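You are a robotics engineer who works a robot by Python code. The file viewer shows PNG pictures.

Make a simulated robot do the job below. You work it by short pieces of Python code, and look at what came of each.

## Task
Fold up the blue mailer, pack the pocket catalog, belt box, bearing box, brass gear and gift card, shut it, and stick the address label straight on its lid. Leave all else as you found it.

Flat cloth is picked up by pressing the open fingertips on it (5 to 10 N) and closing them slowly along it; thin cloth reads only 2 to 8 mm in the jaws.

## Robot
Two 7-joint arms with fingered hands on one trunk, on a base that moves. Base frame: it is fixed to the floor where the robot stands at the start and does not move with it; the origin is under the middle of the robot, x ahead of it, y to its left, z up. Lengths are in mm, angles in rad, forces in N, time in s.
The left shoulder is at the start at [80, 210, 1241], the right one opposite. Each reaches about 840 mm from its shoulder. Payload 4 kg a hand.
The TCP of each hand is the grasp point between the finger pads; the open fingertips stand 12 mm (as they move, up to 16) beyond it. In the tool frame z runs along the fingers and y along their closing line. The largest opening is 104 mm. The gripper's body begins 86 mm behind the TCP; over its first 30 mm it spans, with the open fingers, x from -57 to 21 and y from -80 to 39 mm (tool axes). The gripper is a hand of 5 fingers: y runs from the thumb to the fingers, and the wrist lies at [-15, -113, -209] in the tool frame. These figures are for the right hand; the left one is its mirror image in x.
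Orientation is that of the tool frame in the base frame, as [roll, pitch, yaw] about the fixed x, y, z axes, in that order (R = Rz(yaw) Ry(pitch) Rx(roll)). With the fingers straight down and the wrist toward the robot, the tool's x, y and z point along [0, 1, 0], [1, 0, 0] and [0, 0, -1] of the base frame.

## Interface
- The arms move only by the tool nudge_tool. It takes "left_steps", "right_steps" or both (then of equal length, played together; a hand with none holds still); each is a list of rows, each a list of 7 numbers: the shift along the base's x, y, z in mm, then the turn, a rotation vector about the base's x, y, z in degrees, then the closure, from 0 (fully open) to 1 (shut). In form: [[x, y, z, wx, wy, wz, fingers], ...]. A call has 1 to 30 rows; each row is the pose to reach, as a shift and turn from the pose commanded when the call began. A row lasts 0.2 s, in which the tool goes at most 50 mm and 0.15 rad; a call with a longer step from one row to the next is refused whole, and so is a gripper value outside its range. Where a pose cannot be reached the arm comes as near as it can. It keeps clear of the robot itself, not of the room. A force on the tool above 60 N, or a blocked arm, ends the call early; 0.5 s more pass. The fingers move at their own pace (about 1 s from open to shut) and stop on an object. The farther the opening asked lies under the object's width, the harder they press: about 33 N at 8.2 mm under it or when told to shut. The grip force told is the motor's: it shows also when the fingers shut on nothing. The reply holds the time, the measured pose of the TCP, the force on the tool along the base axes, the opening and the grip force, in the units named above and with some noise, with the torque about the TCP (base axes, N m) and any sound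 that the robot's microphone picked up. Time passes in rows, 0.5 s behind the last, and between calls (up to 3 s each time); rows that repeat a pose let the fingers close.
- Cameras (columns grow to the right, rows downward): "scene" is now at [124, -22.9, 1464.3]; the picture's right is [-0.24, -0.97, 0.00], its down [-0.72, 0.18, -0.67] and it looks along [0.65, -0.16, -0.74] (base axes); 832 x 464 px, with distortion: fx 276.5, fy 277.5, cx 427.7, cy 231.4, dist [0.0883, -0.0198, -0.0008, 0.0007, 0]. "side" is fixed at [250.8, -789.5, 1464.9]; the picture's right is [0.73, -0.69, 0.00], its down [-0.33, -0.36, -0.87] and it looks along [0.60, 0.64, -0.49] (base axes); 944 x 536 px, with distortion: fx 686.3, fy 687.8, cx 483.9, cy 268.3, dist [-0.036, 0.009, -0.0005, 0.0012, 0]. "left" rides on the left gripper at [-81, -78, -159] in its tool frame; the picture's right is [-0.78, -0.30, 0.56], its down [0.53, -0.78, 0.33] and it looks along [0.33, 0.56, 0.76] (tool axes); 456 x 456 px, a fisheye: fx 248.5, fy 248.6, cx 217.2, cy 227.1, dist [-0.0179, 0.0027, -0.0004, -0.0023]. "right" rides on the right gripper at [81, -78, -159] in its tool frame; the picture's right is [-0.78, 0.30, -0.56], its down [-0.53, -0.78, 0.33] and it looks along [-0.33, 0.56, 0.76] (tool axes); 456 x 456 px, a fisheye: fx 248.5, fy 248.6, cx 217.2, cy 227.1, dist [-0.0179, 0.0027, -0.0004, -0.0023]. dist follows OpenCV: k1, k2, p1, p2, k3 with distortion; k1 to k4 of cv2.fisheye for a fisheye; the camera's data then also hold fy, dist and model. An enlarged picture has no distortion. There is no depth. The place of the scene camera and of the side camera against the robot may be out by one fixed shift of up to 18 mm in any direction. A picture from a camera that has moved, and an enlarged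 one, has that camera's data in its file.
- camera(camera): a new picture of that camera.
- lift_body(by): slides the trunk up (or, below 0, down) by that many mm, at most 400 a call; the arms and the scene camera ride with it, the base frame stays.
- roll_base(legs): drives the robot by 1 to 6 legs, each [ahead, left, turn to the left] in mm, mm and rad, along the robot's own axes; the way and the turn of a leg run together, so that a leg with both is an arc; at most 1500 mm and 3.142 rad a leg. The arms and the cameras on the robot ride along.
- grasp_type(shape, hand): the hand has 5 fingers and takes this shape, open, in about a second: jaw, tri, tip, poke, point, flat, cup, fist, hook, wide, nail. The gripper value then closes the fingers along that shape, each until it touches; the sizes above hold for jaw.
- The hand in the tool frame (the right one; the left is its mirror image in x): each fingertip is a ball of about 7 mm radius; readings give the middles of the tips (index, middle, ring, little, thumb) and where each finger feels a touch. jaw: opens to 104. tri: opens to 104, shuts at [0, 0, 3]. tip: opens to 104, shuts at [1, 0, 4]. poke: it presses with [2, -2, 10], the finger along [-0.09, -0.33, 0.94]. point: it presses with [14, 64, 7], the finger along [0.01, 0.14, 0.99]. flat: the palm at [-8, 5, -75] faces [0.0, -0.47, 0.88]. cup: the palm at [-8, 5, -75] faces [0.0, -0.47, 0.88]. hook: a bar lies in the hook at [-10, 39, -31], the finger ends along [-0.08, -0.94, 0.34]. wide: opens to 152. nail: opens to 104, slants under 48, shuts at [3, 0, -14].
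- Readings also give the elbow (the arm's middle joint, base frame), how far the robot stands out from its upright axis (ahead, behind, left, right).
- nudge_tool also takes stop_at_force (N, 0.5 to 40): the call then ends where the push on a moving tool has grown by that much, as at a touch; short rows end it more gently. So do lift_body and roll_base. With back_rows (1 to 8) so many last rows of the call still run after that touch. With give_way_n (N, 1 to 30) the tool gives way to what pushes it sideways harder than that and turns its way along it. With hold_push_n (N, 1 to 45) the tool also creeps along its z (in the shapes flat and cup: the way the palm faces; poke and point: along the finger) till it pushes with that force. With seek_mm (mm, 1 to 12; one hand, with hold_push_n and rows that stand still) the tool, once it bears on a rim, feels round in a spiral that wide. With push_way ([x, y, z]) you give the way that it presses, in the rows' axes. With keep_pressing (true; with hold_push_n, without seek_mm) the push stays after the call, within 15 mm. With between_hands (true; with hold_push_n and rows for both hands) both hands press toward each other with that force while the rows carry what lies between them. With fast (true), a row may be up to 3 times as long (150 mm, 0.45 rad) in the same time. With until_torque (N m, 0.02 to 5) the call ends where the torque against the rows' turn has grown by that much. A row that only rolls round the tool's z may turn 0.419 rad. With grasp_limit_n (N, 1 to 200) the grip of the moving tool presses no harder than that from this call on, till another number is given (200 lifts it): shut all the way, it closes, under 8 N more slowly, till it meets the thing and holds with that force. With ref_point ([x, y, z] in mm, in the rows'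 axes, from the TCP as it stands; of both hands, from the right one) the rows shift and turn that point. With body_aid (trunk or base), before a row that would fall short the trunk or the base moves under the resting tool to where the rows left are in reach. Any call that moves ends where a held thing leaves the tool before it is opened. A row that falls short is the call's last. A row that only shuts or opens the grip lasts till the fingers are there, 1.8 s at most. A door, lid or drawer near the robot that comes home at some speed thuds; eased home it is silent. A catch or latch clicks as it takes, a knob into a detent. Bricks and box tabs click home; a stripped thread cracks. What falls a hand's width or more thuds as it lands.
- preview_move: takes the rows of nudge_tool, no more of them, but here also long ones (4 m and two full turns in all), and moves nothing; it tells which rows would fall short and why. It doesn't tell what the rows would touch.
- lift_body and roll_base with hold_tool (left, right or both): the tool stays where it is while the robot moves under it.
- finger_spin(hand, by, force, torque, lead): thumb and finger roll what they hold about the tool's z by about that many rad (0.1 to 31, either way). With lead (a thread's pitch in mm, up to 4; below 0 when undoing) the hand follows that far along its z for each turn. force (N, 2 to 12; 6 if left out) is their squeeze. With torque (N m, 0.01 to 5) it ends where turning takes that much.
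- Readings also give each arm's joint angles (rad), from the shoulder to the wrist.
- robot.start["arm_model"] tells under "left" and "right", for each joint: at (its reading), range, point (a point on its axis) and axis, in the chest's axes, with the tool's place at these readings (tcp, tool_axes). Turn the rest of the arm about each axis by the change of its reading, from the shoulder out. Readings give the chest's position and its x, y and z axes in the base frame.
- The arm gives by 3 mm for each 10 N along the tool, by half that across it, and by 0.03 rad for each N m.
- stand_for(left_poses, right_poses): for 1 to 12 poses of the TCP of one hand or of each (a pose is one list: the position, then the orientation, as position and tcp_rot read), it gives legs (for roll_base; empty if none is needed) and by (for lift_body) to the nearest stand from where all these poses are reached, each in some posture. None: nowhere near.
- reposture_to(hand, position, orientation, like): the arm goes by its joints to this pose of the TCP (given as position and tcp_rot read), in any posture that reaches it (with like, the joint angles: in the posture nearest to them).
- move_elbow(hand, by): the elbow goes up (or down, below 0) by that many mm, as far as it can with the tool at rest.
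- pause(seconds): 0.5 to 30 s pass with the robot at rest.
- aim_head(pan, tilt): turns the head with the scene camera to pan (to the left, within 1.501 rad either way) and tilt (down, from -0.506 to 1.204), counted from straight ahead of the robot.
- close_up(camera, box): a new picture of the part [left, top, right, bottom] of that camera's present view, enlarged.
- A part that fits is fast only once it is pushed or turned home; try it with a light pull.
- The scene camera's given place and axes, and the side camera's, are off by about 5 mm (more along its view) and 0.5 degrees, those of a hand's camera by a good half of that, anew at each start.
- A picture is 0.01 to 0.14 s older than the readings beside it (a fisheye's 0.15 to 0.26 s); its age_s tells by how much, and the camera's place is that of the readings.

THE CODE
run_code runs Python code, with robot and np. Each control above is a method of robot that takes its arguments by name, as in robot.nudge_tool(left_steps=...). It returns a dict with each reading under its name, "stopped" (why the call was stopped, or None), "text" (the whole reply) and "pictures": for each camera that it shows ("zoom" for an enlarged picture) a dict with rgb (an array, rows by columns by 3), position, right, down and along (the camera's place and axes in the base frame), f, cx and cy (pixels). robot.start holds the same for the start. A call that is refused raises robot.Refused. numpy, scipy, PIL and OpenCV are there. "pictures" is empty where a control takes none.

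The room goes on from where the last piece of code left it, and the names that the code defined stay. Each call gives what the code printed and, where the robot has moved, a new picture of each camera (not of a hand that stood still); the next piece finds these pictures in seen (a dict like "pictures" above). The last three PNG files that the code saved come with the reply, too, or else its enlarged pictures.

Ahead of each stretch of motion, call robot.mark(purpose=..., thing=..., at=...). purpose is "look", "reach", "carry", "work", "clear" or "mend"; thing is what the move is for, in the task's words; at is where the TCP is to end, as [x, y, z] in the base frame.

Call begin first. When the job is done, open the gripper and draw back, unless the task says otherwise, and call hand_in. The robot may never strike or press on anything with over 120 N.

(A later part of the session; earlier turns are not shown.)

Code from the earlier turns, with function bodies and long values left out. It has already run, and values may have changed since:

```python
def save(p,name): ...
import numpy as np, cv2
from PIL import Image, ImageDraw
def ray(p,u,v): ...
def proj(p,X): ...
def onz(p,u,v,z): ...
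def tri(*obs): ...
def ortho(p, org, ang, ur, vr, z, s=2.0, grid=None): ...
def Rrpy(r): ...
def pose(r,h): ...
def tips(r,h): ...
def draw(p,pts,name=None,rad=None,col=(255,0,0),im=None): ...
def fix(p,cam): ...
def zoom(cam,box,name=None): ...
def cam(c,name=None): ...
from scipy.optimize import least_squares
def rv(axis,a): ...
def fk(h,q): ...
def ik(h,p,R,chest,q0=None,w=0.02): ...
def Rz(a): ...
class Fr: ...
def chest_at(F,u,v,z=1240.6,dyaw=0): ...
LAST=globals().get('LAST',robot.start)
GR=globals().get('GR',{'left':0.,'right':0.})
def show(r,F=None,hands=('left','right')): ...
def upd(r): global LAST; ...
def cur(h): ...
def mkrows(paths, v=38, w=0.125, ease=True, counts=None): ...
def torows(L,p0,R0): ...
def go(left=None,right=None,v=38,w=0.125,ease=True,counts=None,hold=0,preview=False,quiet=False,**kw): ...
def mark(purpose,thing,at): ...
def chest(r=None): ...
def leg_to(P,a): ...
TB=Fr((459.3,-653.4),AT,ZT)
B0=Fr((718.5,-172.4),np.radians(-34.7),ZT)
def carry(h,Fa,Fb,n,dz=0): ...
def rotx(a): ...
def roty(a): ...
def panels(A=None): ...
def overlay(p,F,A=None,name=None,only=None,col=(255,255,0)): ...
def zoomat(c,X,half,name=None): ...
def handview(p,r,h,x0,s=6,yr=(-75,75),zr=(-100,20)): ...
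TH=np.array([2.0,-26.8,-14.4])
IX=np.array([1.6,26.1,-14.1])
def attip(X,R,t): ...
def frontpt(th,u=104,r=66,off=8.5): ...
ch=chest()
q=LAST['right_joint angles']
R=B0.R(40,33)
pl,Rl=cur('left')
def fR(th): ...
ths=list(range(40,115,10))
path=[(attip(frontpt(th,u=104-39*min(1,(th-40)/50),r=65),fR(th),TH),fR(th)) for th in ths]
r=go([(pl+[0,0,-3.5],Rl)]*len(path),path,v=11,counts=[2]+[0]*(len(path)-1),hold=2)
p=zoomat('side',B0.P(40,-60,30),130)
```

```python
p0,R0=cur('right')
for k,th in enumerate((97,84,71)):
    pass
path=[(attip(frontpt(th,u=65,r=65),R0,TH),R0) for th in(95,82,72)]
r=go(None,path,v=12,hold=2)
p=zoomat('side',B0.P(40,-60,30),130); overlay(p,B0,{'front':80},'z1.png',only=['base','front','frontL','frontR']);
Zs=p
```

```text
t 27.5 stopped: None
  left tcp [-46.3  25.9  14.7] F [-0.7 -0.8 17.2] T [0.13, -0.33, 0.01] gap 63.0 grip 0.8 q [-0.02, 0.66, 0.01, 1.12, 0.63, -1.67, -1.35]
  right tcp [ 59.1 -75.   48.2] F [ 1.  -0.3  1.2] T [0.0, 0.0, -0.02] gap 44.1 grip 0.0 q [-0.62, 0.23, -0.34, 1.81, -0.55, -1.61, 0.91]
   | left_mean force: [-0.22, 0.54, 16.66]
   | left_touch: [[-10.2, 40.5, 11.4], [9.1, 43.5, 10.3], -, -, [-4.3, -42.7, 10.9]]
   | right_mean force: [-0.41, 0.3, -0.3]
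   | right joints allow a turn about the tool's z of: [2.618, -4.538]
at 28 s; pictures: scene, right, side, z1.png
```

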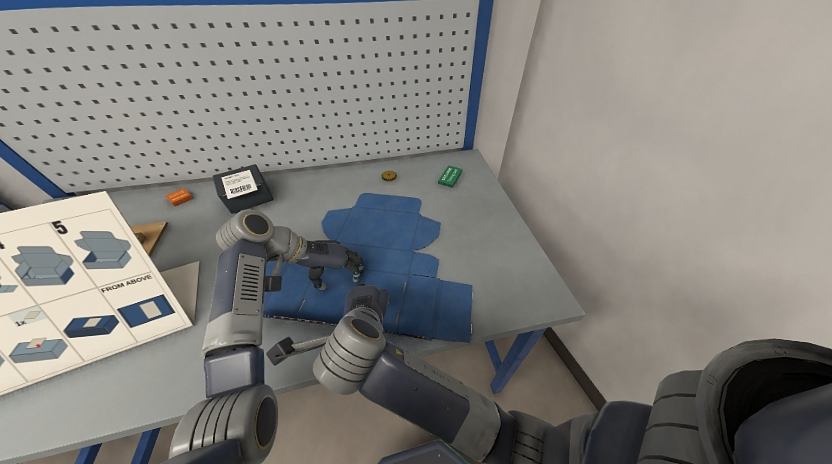

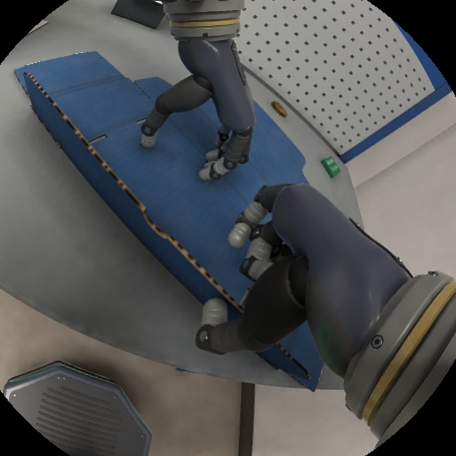

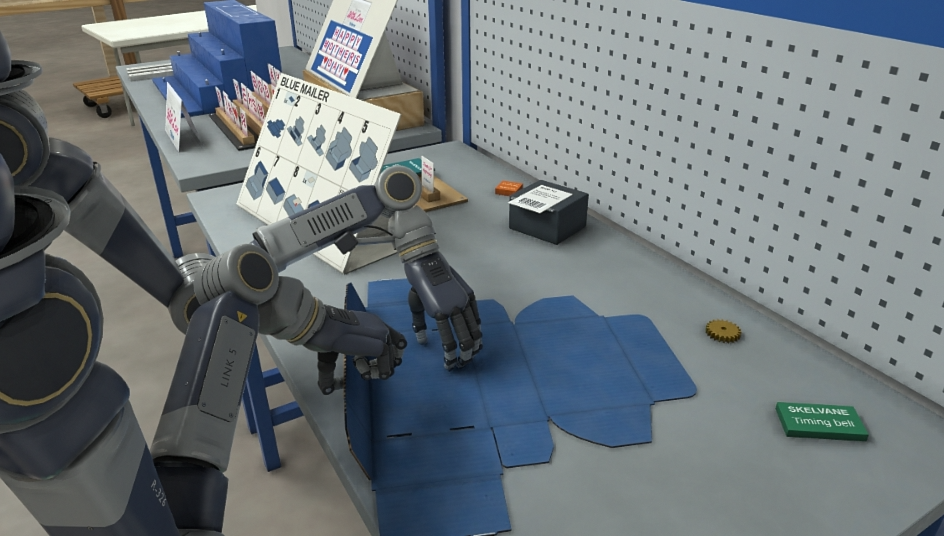

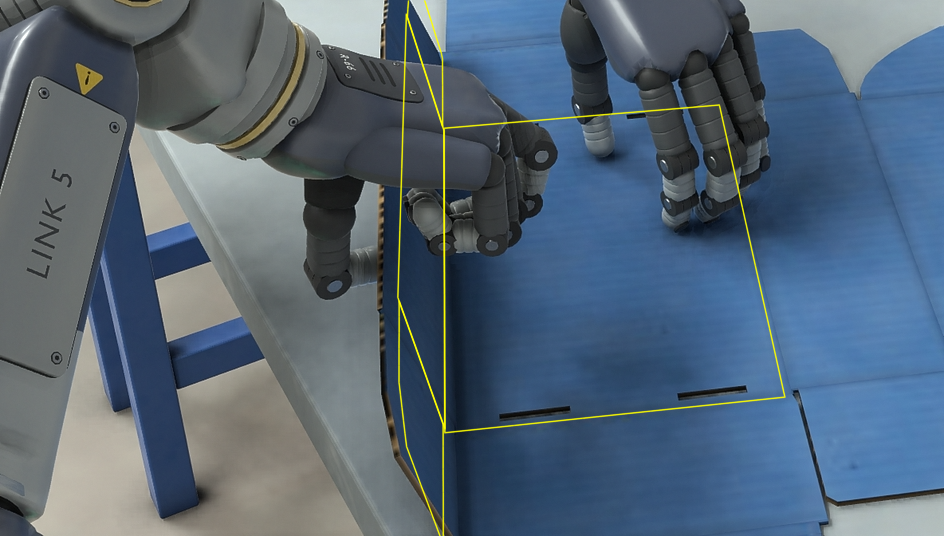

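```python
lib7='''
from scipy.ndimage import map_coordinates, distance_transform_edt
def edgemap(p):
    im=np.asarray(p['rgb']).astype(np.float32); b=(im[...,2]-im[...,0])/(im.sum(2)+30)
    m=(cv2.GaussianBlur(b,(0,0),0.8)>0.13).astype(np.uint8)
    e=cv2.morphologyEx(m,cv2.MORPH_GRADIENT,np.array([[0,1,0],[1,1,1],[0,1,0]],np.uint8))>0
    return distance_transform_edt(~e)
OUT={'base':[],'front':[2],'back':[],'frontL':[0,1,2,3,4],'frontR':[0,1,2,3,4],'backL':[0,1,2,3,4],'backR':[0,1,2,3,4],'lid':[],'flap':[1,2,3,4,5,6,7],'wingL':[0,1,2,3,4,5,6],'wingR':[0,1,2,3,4,5,6],'sideL':[0,2],'sideR':[0,2],'innerL':[0,1,2],'innerR':[0,1,2]}
def samples(A,only=None):
    out=[]
    for k,pts in panels(A).items():
        if only and k not in only: continue
        for i in OUT[k]:
            a,b=pts[i],pts[(i+1)%len(pts)]; n=max(2,int(round(np.linalg.norm(P0[k][(i+1)%len(pts)]-P0[k][i])/8)))
            out.append(np.linspace(a,b,n+2)[1:-1])
    return np.vstack(out)
P0=panels()
def fit(pics,F,A,free=(),only=None,movable=True):
    D=[edgemap(p) for p in pics]
    def unpack(x):
        A2=dict(A); A2.update({k:A.get(k,0)+x[3+i] for i,k in enumerate(free)})
        return Fr(F.P(x[0],x[1],0),F.a+np.radians(x[2]*0.3),F.o[2]),A2
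    def res(x):
        F2,A2=unpack(x); X=F2.P(samples(A2,only)); out=[]
        for p,d in zip(pics,D):
            uv=proj(p,X); sc=np.linalg.norm(F.o-p['position'])/p['f']
            out.append(map_coordinates(d,[uv[:,1],uv[:,0]],order=1,mode='constant',cval=30)*sc)
        return np.r_[np.concatenate(out),x[:3]*(0.01 if movable else 50),x[3:]*0.01]
    x=np.zeros(3+len(free))
    for fs in(5,2.5,1.2): x=least_squares(res,x,loss='cauchy',f_scale=fs,diff_step=None,x_scale=1.0,jac='3-point').x
    F2,A2=unpack(x); r=res(x)
    print('shift',x[:2].round(1),'turn',round(x[2]*0.3,2),{k:round(A2[k],1) for k in free},'inliers',round(float(np.mean(r<1.5)),2))
    return F2,A2
'''
open('lib.py','a').write(lib7); exec(lib7)
ps=zoomat('side',B0.P(0,80,0),260); pc=zoomat('scene',B0.P(0,80,0),300)
flat=['backL','backR','flap','wingL','wingR','sideL','sideR','innerL','innerR']
Fs,_=fit([ps],B0,{},only=flat); Fc,_=fit([pc],B0,{},only=flat)
BX,A=fit([ps,pc],Fs,{'front':70},free=['front'])
Image.fromarray(np.vstack([overlay(ps,BX,A)[:,:832],overlay(pc,BX,A)])).save('z1.png')
```

```text
shift [-1.4  1.9] turn 1.03 {} inliers 0.68
shift [-1.3  4.5] turn 0.73 {} inliers 0.58
shift [0.8 0.7] turn -0.01 {'front': np.float64(71.7)} inliers 0.59
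at 28 s; pictures: z1.png
```

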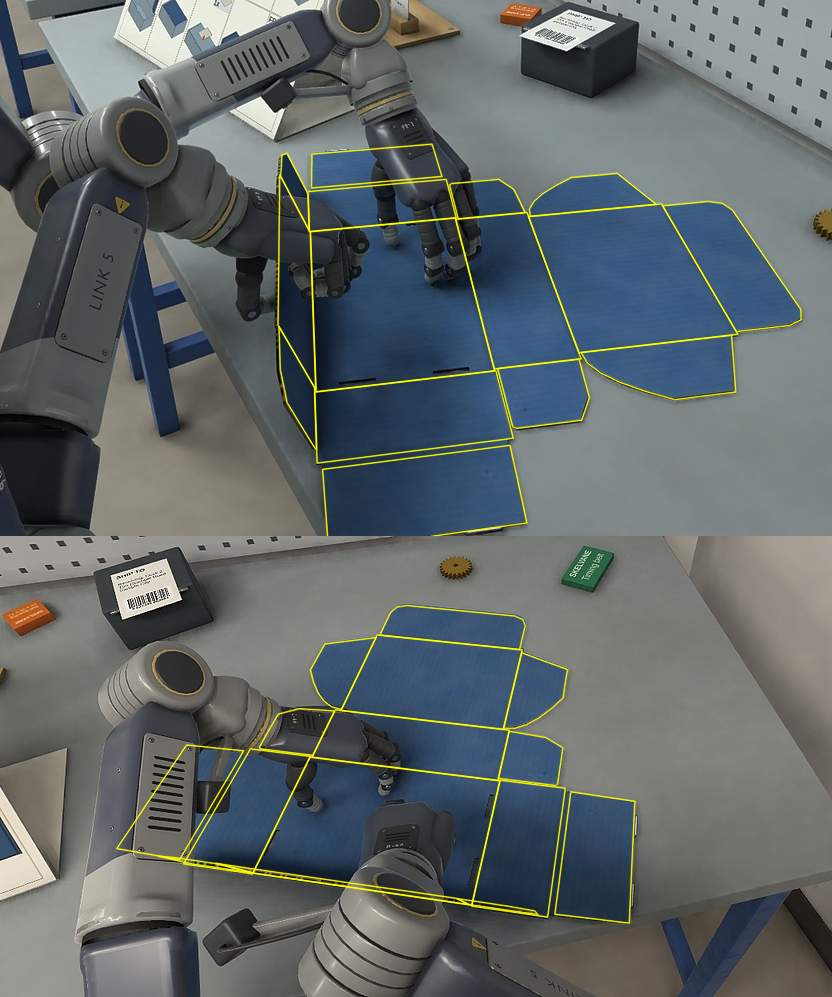

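```python
def frontpt(th,u=104,r=66,off=8.5):
    a=np.radians(th); return BX.P(u,-77-r*np.cos(a)-off*np.sin(a),1.5+r*np.sin(a)-off*np.cos(a))
R0=BX.R(17,4)
path=[(attip(frontpt(th,u=66,r=64),R0,TH),R0) for th in(85,100,115,130)]
mark('work','blue mailer front wall',path[-1][0])
r=go(None,path,v=14,hold=1,quiet=True); show(r,hands=['right'])
ps=zoomat('side',B0.P(0,0,0),200); _,A1=fit([ps],BX,{'front':128},free=['front'],movable=False,only=['front','frontL','frontR']); overlay(ps,BX,A1,'z1.png')
path=[(attip(frontpt(th,u=66,r=64),R0,TH),R0) for th in(112,95,78)]
r=go(None,path,v=16,quiet=True); show(r,hands=['right'])
ps=zoomat('side',B0.P(0,0,0),200); pc=zoomat('scene',B0.P(0,80,0),300); BX,A=fit([ps,pc],BX,{'front':86},free=['front']); overlay(ps,BX,A,'z2.png');
```

```text
t 29.3 stopped: None
  right tcp [ 59.  -17.   42.4] F [ 0.3 -5.1  1.5] T [-0.03, -0.01, -0.06] gap 44.1 grip 0.1 q [-0.51, 0.31, -0.25, 1.71, -0.45, -1.51, 0.77]
   | left_touch: [[-9.1, 40.0, 11.9], [8.7, 42.8, 10.4], -, -, [-3.9, -43.3, 11.0]]
   | right_touch: [-, -, -, -, [-1.9, -23.5, -6.5]]
   | right joints allow a turn about the tool's z of: [2.618, -4.014]
shift [ 0. -0.] turn -0.0 {'front': np.float64(129.6)} inliers 0.39
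t 30.8 stopped: None
  right tcp [ 59.  -72.2  49.8] F [0.2 0.  1. ] T [0.01, -0.01, 0.0] gap 44.1 grip 0.0 q [-0.6, 0.26, -0.31, 1.8, -0.51, -1.63, 0.87]
   | left_touch: [[-10.0, 39.4, 11.1], [9.3, 42.7, 11.5], -, -, [-4.2, -42.8, 11.2]]
   | right joints allow a turn about the tool's z of: [2.618, -4.363]
shift [-0.1 -0.1] turn 0.04 {'front': np.float64(88.4)} inliers 0.56
at 31 s; pictures: scene, right, side, z1.png, z2.png
```

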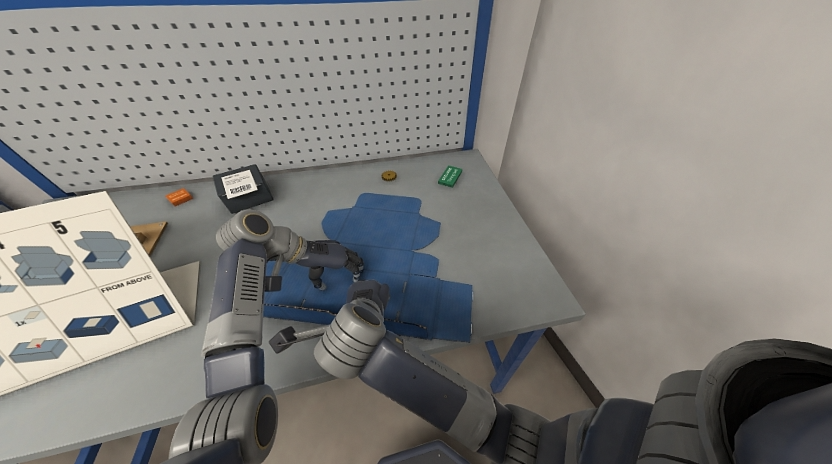

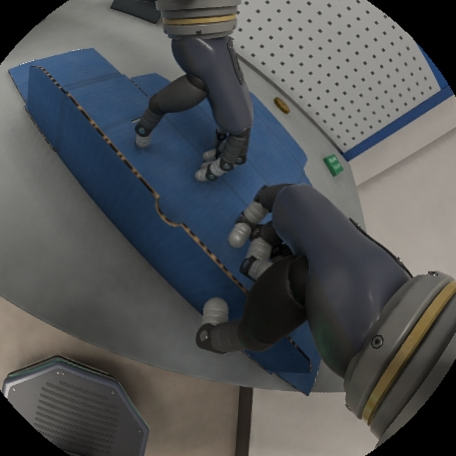

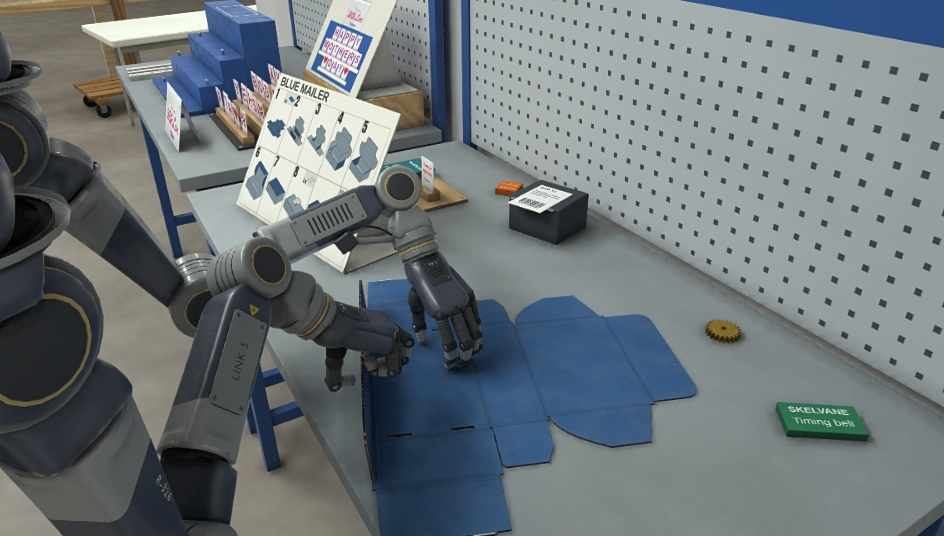

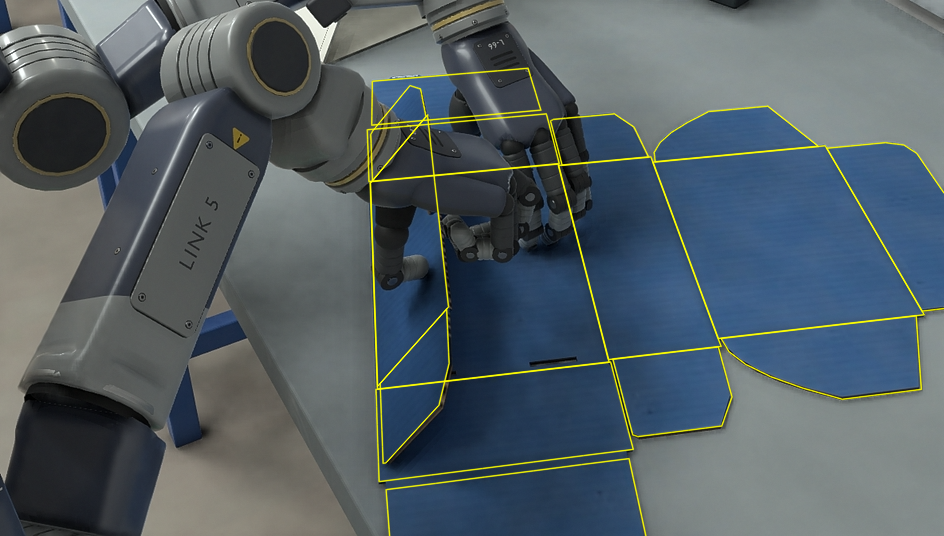

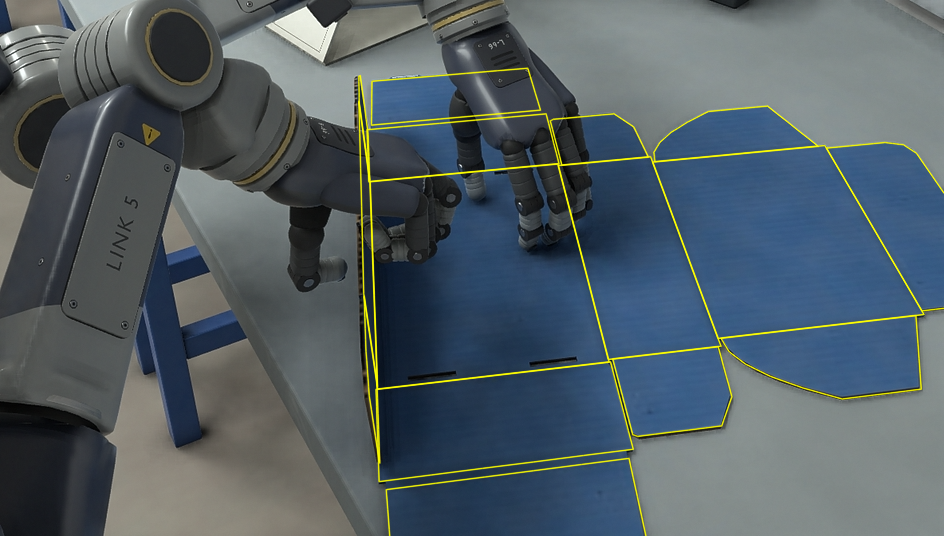

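```python
pl,Rl=cur('left'); pr,Rr=cur('right')
RI=BX.R(-4,-6)
wv=lambda u:297.5-(u-110)*24/70
UC=143
tgt=attip(BX.P(UC,wv(UC)+22,22),RI,IX)
Lp=[(pl+[0,0,10],Rl),(BX.P(-45,-12,24),BX.R(-60)),(BX.P(-45,-12,24),BX.R(-60)),(BX.P(-45,-12,13),BX.R(-60))]
Rp=[(pr+BX.D(8,0,50),Rr),(BX.P(135,60,95),BX.R(8,0)),(tgt+[0,0,25]-BX.D(0,30,0),RI),(tgt,RI)]
go(Lp,Rp,preview=True)
mark('reach','blue mailer lid and back wall',tgt)
r=go(Lp,Rp,hold=1)
print(BX.inv(tips(r,'right'))[[0,4]])
ps=zoomat('side',BX.P(UC,290,15),60); overlay(ps,BX,A,'z1.png'); pc=zoom('right',[170,170,300,340]); overlay(pc,BX,A,'z2.png');
```

```text
13 rows: every row is in reach
left fingertips at the last pose, as now bent (base frame): [[724.0, -166.0, 849.0], [741.0, -172.0, 850.0], [757.0, -171.0, 852.0], [773.0, -175.0, 866.0], [735.0, -89.0, 851.0]]
right fingertips at the last pose, as now bent (base frame): [[900.0, -468.0, 872.0], [871.0, -458.0, 908.0], [859.0, -469.0, 918.0], [852.0, -478.0, 924.0], [854.0, -433.0, 879.0]]
t 31.9 stopped: stopped in row 4 (left hand): the held thing left the tool; the commanded pose is now the measured one
  left tcp [-45.1  21.   16.4] F [-0.3  0.5  0.3] T [0.06, -0.01, -0.01] gap 65.0 grip 0.0 q [-0.01, 0.66, 0.01, 1.14, 0.63, -1.68, -1.34]
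  right tcp [ 68.6 -67.4  93. ] F [ 0.3  0.8 -0.4] T [0.03, -0.01, 0.01] gap 44.1 grip 0.0 q [-0.6, 0.33, -0.3, 1.89, -0.5, -1.76, 0.79]
   | left_touch: [-, [8.9, 39.8, 12.8], -, -, -]
   | left joints allow a turn about the tool's z of: [1.396, -1.745]
   | right joints allow a turn about the tool's z of: [2.793, -4.363]
   | stopped in row 4 (left hand): the held thing left the tool; the commanded pose is now the measured one
[[ 59.5 -40.3 109.3]
 [ 75.1 -96.5 106.7]]
at 32 s; pictures: scene, right, side, z1.png, z2.png
```

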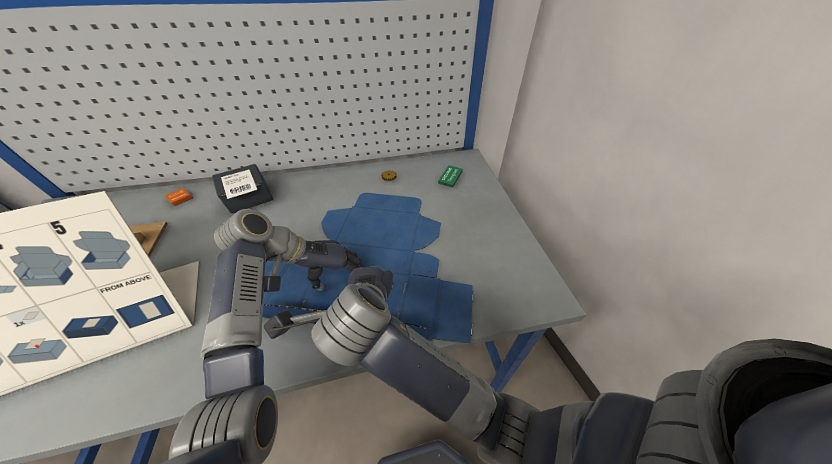

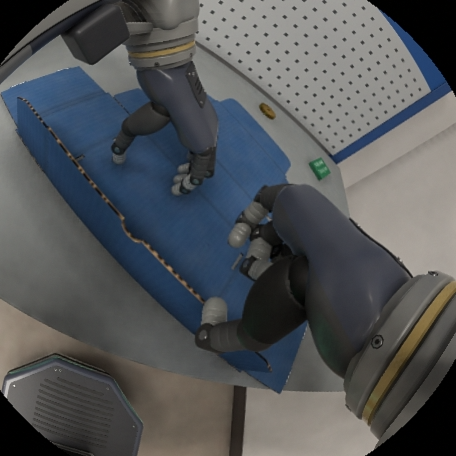

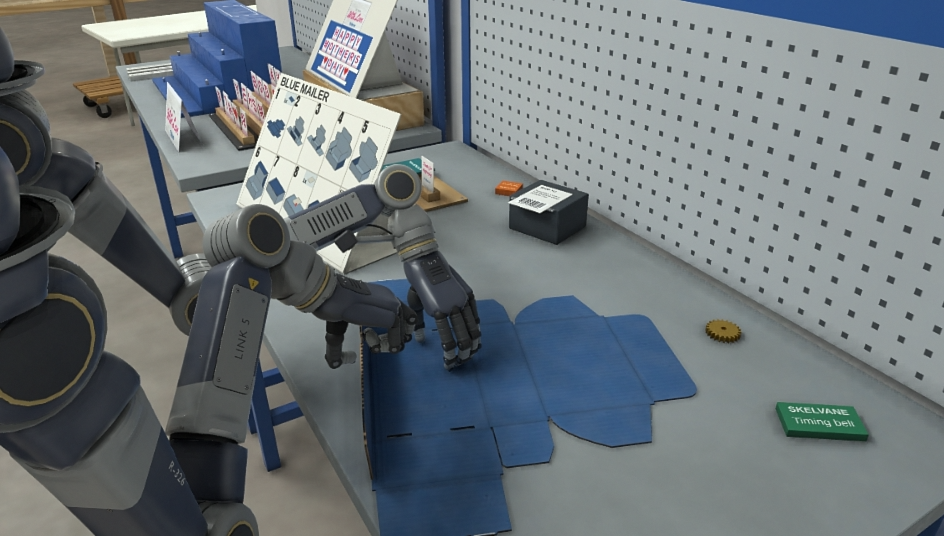

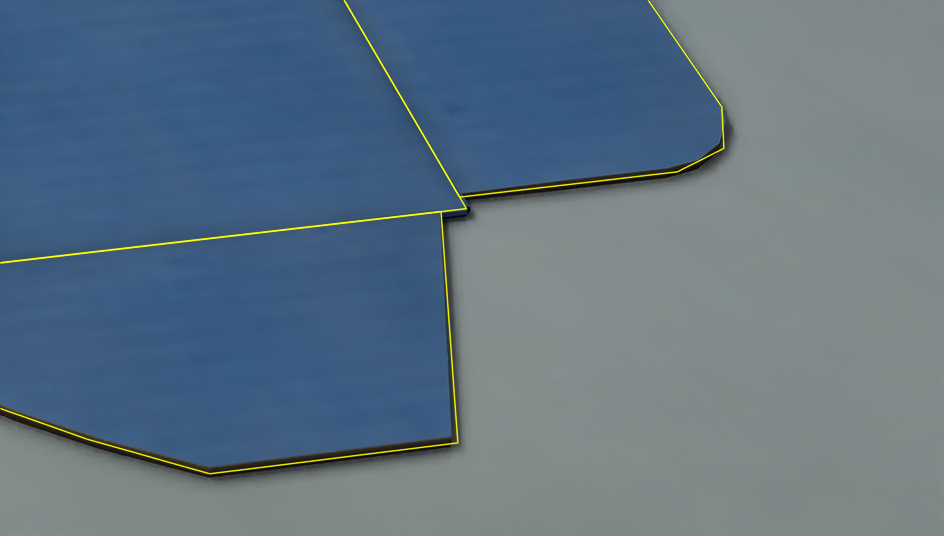

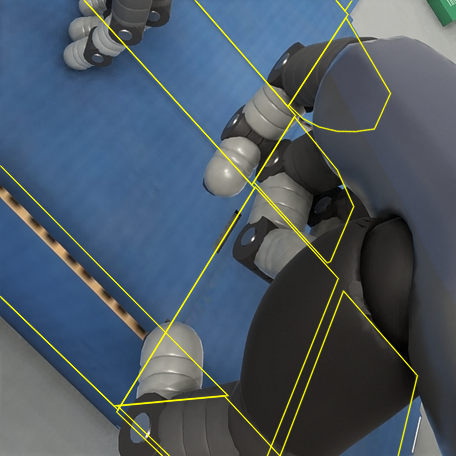

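```python
pl,Rl=cur('left'); pr,Rr=cur('right')
Lp=[(BX.P(-45,5,24),BX.R(-60),0.3),(BX.P(-45,-10,22),BX.R(-60),0.3),(BX.P(-45,-10,10),BX.R(-60),0.3)]
Rp=[(BX.P(135,60,95),BX.R(8,0)),(tgt+[0,0,25]-BX.D(0,30,0),RI),(tgt,RI)]
r=go(Lp,Rp,hold=1)
print(BX.inv(tips(r,'right'))[[0,4]])
ps=zoomat('side',BX.P(UC,290,15),60); overlay(ps,BX,A,'z1.png');
```

```text
t 35.0 stopped: None
  left tcp [-44.9  -8.1  14.2] F [ 0.5 -1.5  9.9] T [0.08, -0.12, -0.03] gap 70.9 grip 0.1 q [0.01, 0.55, 0.02, 1.29, 0.64, -1.72, -1.33]
  right tcp [145.5 283.1  10.2] F [-0.1 -0.6  0.8] T [-0.01, 0.0, 0.0] gap 44.1 grip 0.1 q [-0.11, 0.98, 0.01, 0.6, -0.32, -1.12, 0.62]
   | left_touch: [[-10.6, 46.2, 11.0], [8.5, 43.1, 11.0], -, -, [-3.0, -50.2, 10.6]]
   | left joints allow a turn about the tool's z of: [2.094, -4.363]
   | right joints allow a turn about the tool's z of: [0.524, -1.047]
[[146.3 314.   21.6]
 [141.9 256.2  28.7]]
at 35 s; pictures: scene, right, left, side, z1.png
```

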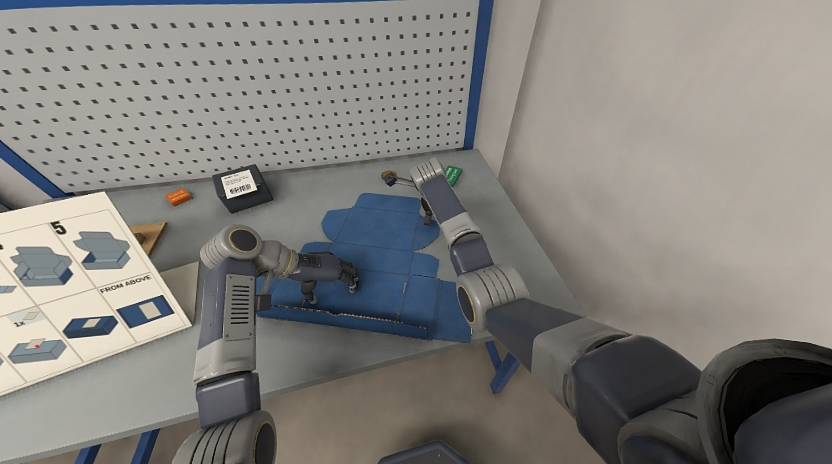

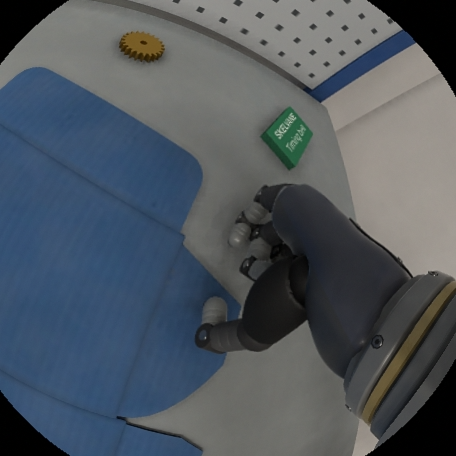

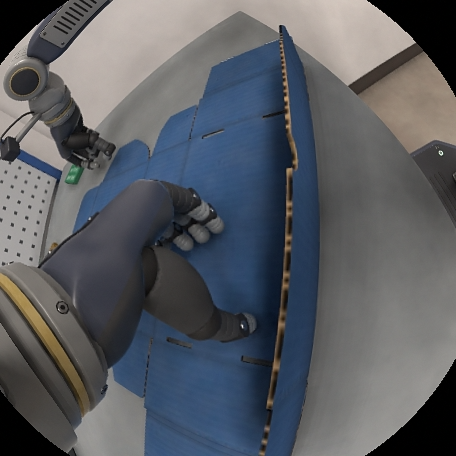

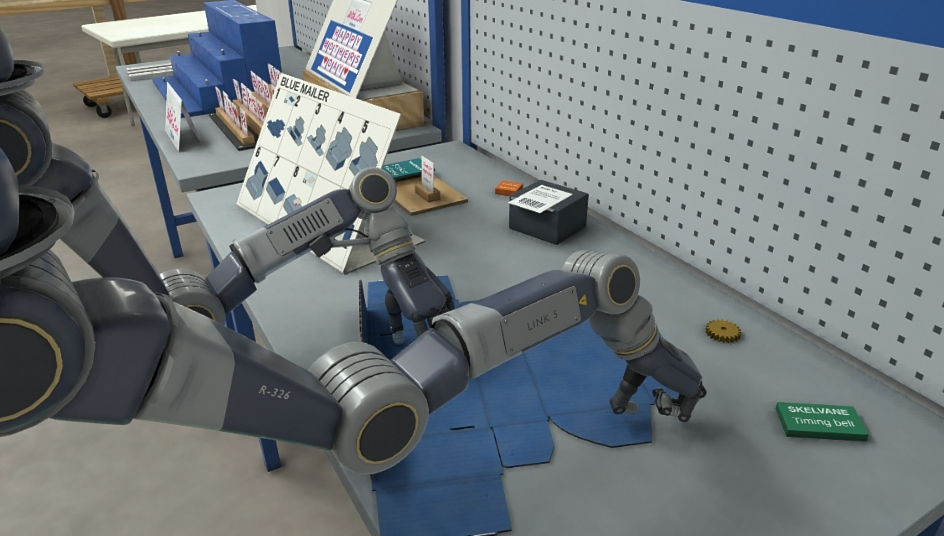

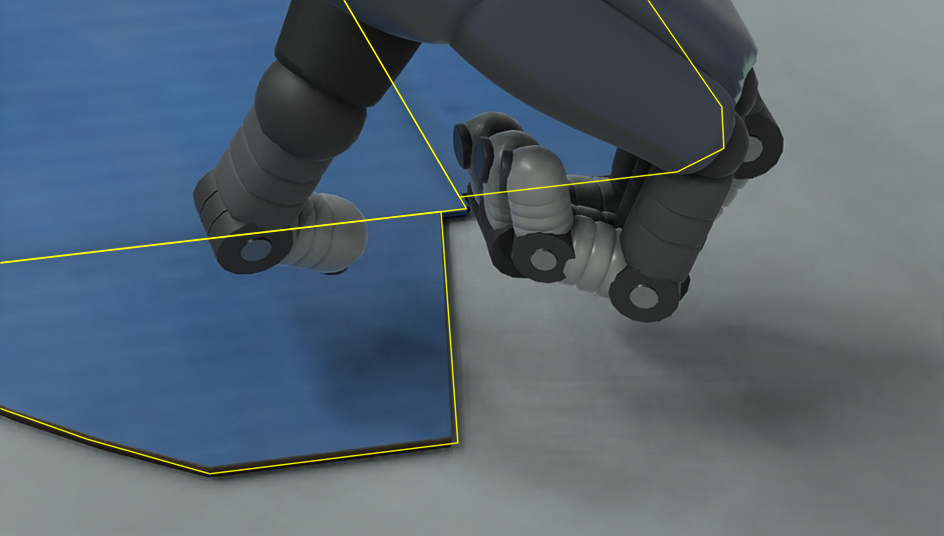

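```python
IX=np.array(LAST['right_fingertips'][0]); print(IX)
IX=np.array([1.6,28.0,-14.3]); TH=np.array([2.0,-28.3,-14.4])
pl,Rl=cur('left')
p1=attip(BX.P(UC,wv(UC)+17,13),RI,IX)
r=go([(pl+[0,0,-3],Rl)],[(p1,RI)],v=8,ease=False,quiet=True)
pr,Rr=cur('right')
r=go(None,[(pr+[0,0,-9],Rr)],v=2.5,ease=False,stop_at_force=3)
print(BX.inv(tips(r,'right'))[[0,4]])
```

```text
[  1.1  29.6 -14.4]
t 37.6 stopped: stopped in row 4 (right hand): the force on the tool changed by as much as was asked; the commanded pose now lies on the row's line, as far along as the tool got
  left tcp [-46.5  -6.3  13.9] F [-0.6 -0.   2. ] T [0.06, -0.05, -0.01] gap 70.4 grip 0.6 q [0.01, 0.56, 0.02, 1.29, 0.64, -1.72, -1.33]
  right tcp [140.1 274.4  -4.4] F [-0.4  0.8  2.6] T [0.03, 0.03, 0.01] gap 43.3 grip 0.2 q [-0.12, 0.94, 0.01, 0.63, -0.32, -1.11, 0.65]
   | left_touch: [-, [6.6, 42.4, 12.3], -, -, -]
   | right_touch: [[5.1, 24.2, -6.3], -, -, -, -]
   | right joints allow a turn about the tool's z of: [0.524, -1.222]
   | stopped in row 4 (right hand): the force on the tool changed by as much as was asked; the commanded pose now lies on the row's line, as far along as the tool got
[[141.3 305.2   7. ]
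 [136.5 247.4  14.1]]
at 38 s; pictures: scene, right, side
```

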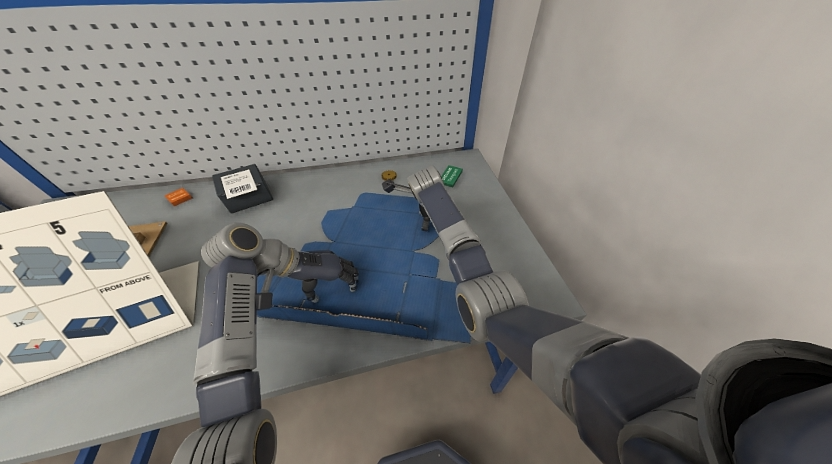

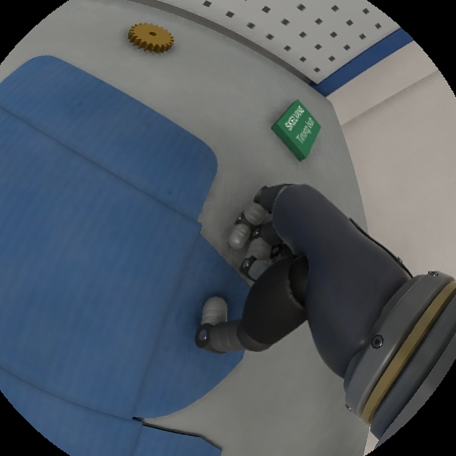

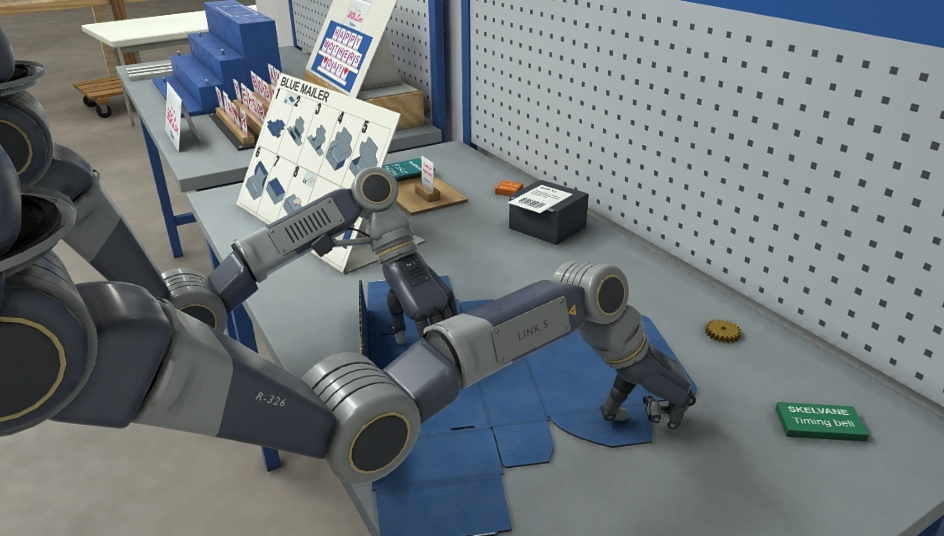

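```python
def press(h,n=18,rows=3,**kw):
    r=upd(robot.nudge_tool(**{h+'_steps':[[0,0,0,0,0,0,GR[h]]]*rows},hold_push_n=n,keep_pressing=True,push_way=[0,0,-1],**kw)); return r
r=press('left',18)
pr,Rr=cur('right')
mark('work','blue mailer lid and back wall',pr+BX.D(0,-17,0))
r=go(None,[(pr+BX.D(0,-17,0),Rr)],v=4,ease=False,hold=2,hold_push_n=2.5,push_way=[0,0,-1])
print(BX.inv(tips(r,'right'))[[0,4]])
zoom('right',[205,205,275,275],'z1.png'); ps=zoomat('side',BX.P(UC,290,15),40,'z2.png');
```

```text
t 40.6 stopped: None
  left tcp [-45.5  -5.6  14.1] F [-0.3 -3.5 17.7] T [0.13, -0.14, 0.03] gap 71.9 grip 0.0 q [0.01, 0.55, 0.02, 1.28, 0.64, -1.71, -1.34]
  right tcp [140.8 255.6  -4.9] F [-0.6  4.7  1.7] T [0.04, -0.0, -0.01] gap 46.1 grip 0.1 q [-0.14, 0.88, 0.01, 0.73, -0.32, -1.16, 0.65]
   | left_mean force: [-2.71, 3.31, 18.01]
   | left_still pressing with: 18
   | left_touch: [-, [7.4, 43.1, 12.5], -, -, [-4.0, -50.3, 10.7]]
   | right_mean force: [3.5, -2.31, 2.45]
   | right_touch: [[3.0, 28.1, -7.2], -, -, -, -]
   | right joints allow a turn about the tool's z of: [0.524, -1.396]
[[141.9 288.4   5.6]
 [137.2 228.7  13.7]]
at 41 s; pictures: scene, right, side, z1.png, z2.png
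```

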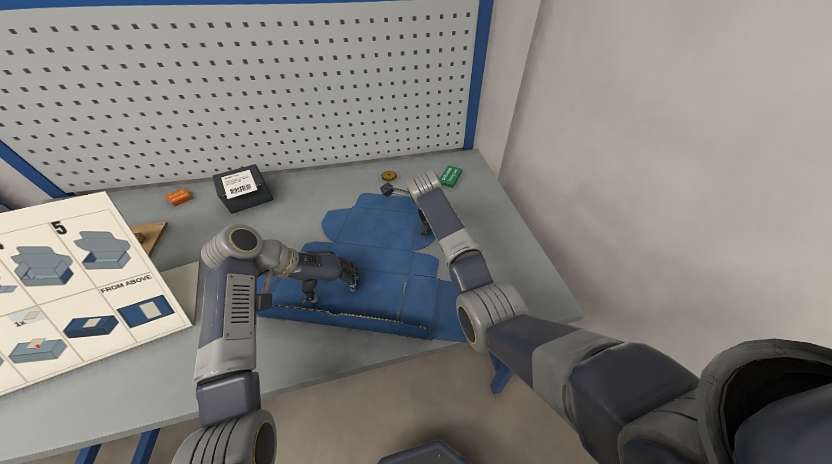

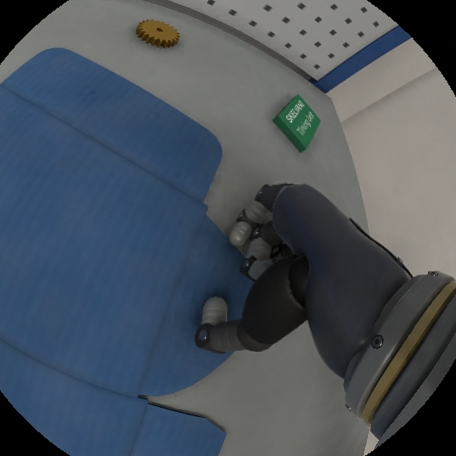

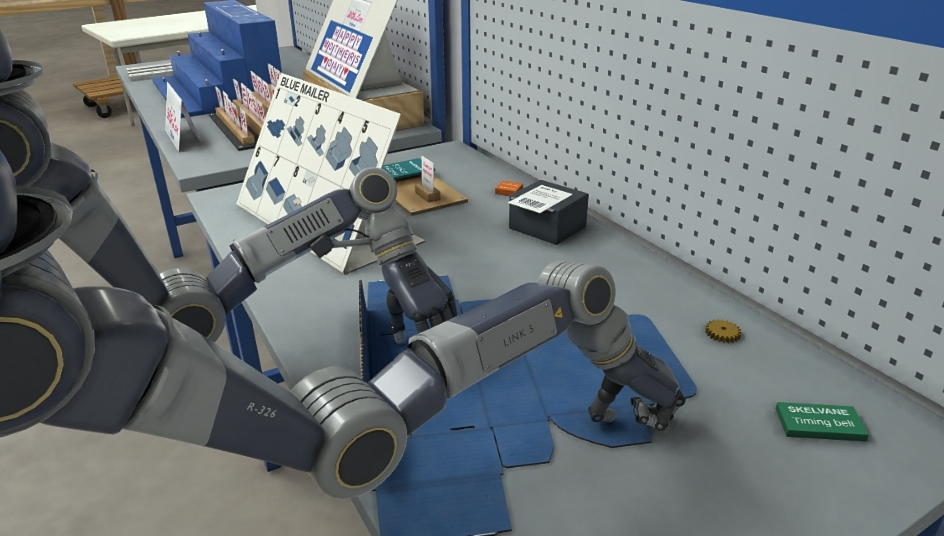

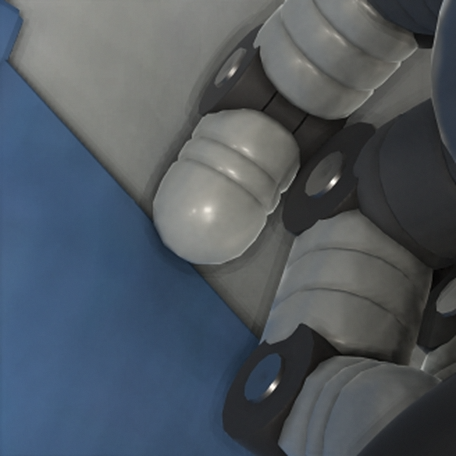

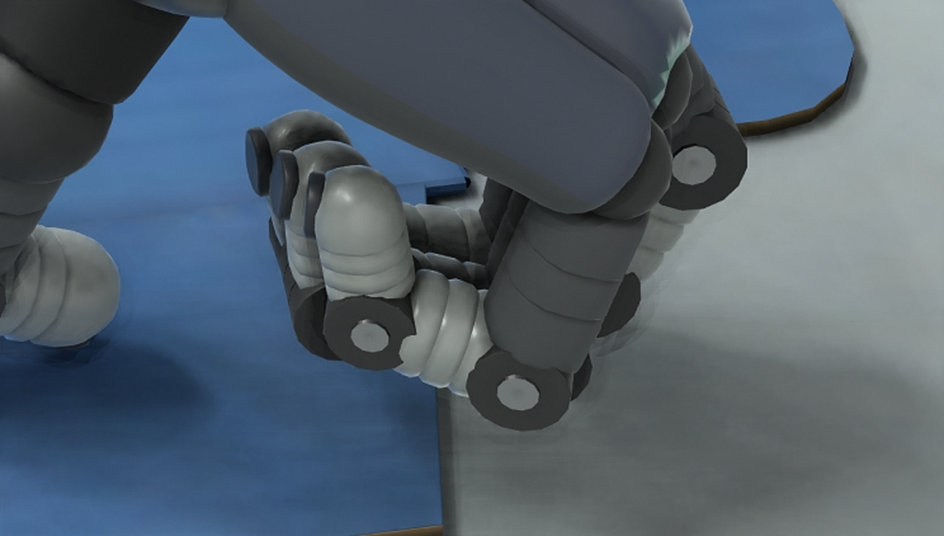

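```python
pr,Rr=cur('right')
r=go(None,[(pr+[0,0,6],Rr),(pr+[0,0,24]+BX.D(0,-1,0),Rr)],v=[3,6],ease=False,hold=0,hold_push_n=3,push_way=BX.D(0,-1,0).tolist())
print(BX.inv(tips(r,'right'))[[0,4]])
ps=zoomat('side',BX.P(UC,270,15),70,'z2.png');
```

```text
t 42.2 stopped: None
  left tcp [-45.3  -5.8  14.1] F [-1.5 -5.9 18.6] T [0.09, -0.12, -0.04] gap 72.2 grip 0.2 q [0.01, 0.55, 0.02, 1.29, 0.64, -1.71, -1.34]
  right tcp [141.5 257.3  19. ] F [1.3 5.2 0.1] T [-0.06, -0.02, -0.04] gap 43.7 grip 0.1 q [-0.14, 0.9, 0.02, 0.78, -0.31, -1.23, 0.62]
   | left_still pressing with: 18
   | left_touch: [-, [6.7, 43.3, 12.1], -, -, [-4.1, -49.8, 11.1]]
   | right_touch: [[5.3, 25.6, -6.4], -, -, -, -]
   | right joints allow a turn about the tool's z of: [0.698, -1.396]
[[143.  286.6  30.4]
 [137.8 230.5  37.7]]
at 42 s; pictures: scene, right, side, z2.png
```

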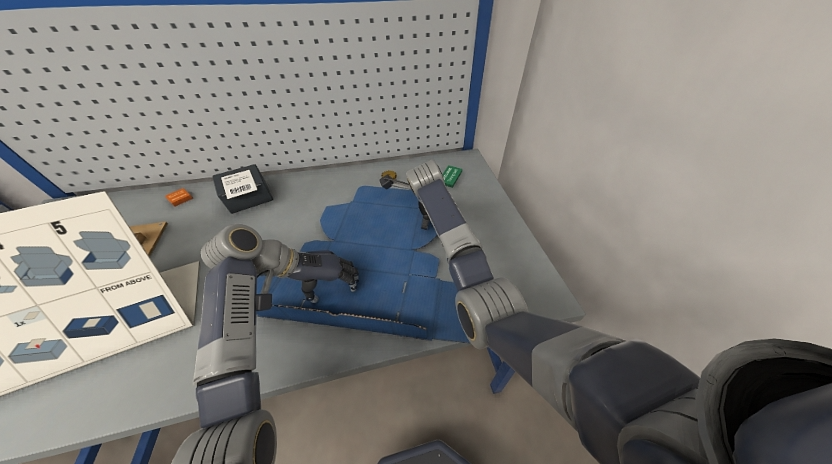

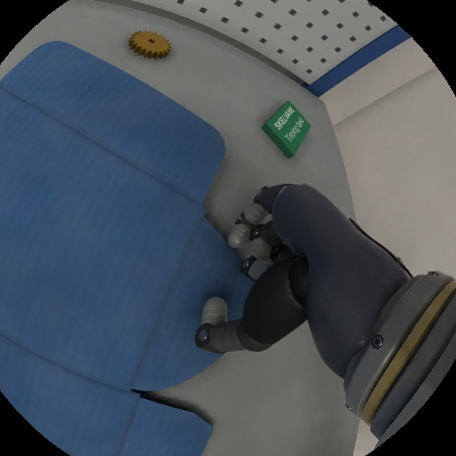

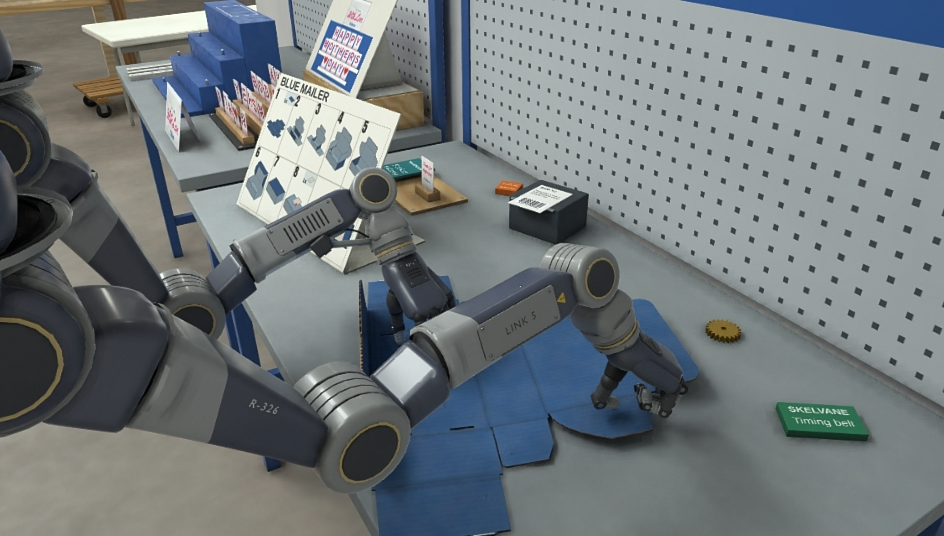

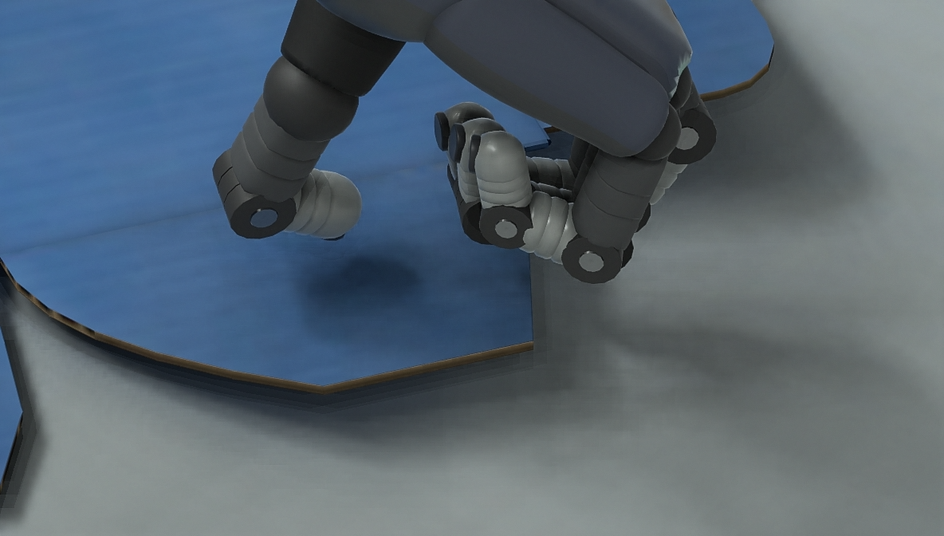

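```python
def chord(h='right'):
    X=BX.inv(cur(h)[0]+cur(h)[1]@IX); d=np.array([X[1]-77,X[2]-1.5]); return np.degrees(np.arctan2(d[1],d[0])),np.linalg.norm(d),X[0]
def backpt(a,rad,u): a=np.radians(a); return BX.P(u,77+rad*np.cos(a),1.5+rad*np.sin(a))
phi=lambda a:-6+max(0,a-8)*0.40
def swing(a1,push=2.5):
    a0,rad,u=chord(); n=int(np.ceil((a1-a0)/4))
    path=[(attip(backpt(a,rad,UC),BX.R(-4+a/25,phi(a)),IX),BX.R(-4+a/25,phi(a))) for a in np.linspace(a0,a1,n+1)[1:]]
    am=np.radians((a0+a1)/2)
    r=go(None,path,v=13,ease=False,hold_push_n=push,push_way=BX.D(0,-np.cos(am),-np.sin(am)).tolist(),quiet=True)
    print(np.round(chord(),1),'F',(np.array(r['right_wrist_force'])@BX.M).round(1),r.get('right_touch'),r['stopped'],'L',(np.array(r['left_wrist_force'])@BX.M).round(1))
    return r
mark('work','blue mailer lid and back wall',attip(backpt(88,205,UC),BX.R(0,26),IX))
for a1 in(26,46):
    r=swing(a1)
    if r['stopped'] or 'right_touch' not in r: break
pc=zoomat('scene',BX.P(0,150,60),260); ps=zoomat('side',BX.P(0,150,60),220)
F2,A=fit([ps,pc],BX,{'front':88,'back':35,'lid':15},free=['back','lid','wingR']); overlay(ps,F2,A,'z1.png');
```

```text
[ 25.8 212.1 141.1] F [-0.2 -0.1 -0.4] None None L [-1.1 -2.7 17. ]
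shift [ 0.4 -0.3] turn -0.19 {'back': np.float64(0.5), 'lid': np.float64(-0.5), 'wingR': np.float64(3.1)} inliers 0.44
at 44 s; pictures: scene, right, side, z1.png
```

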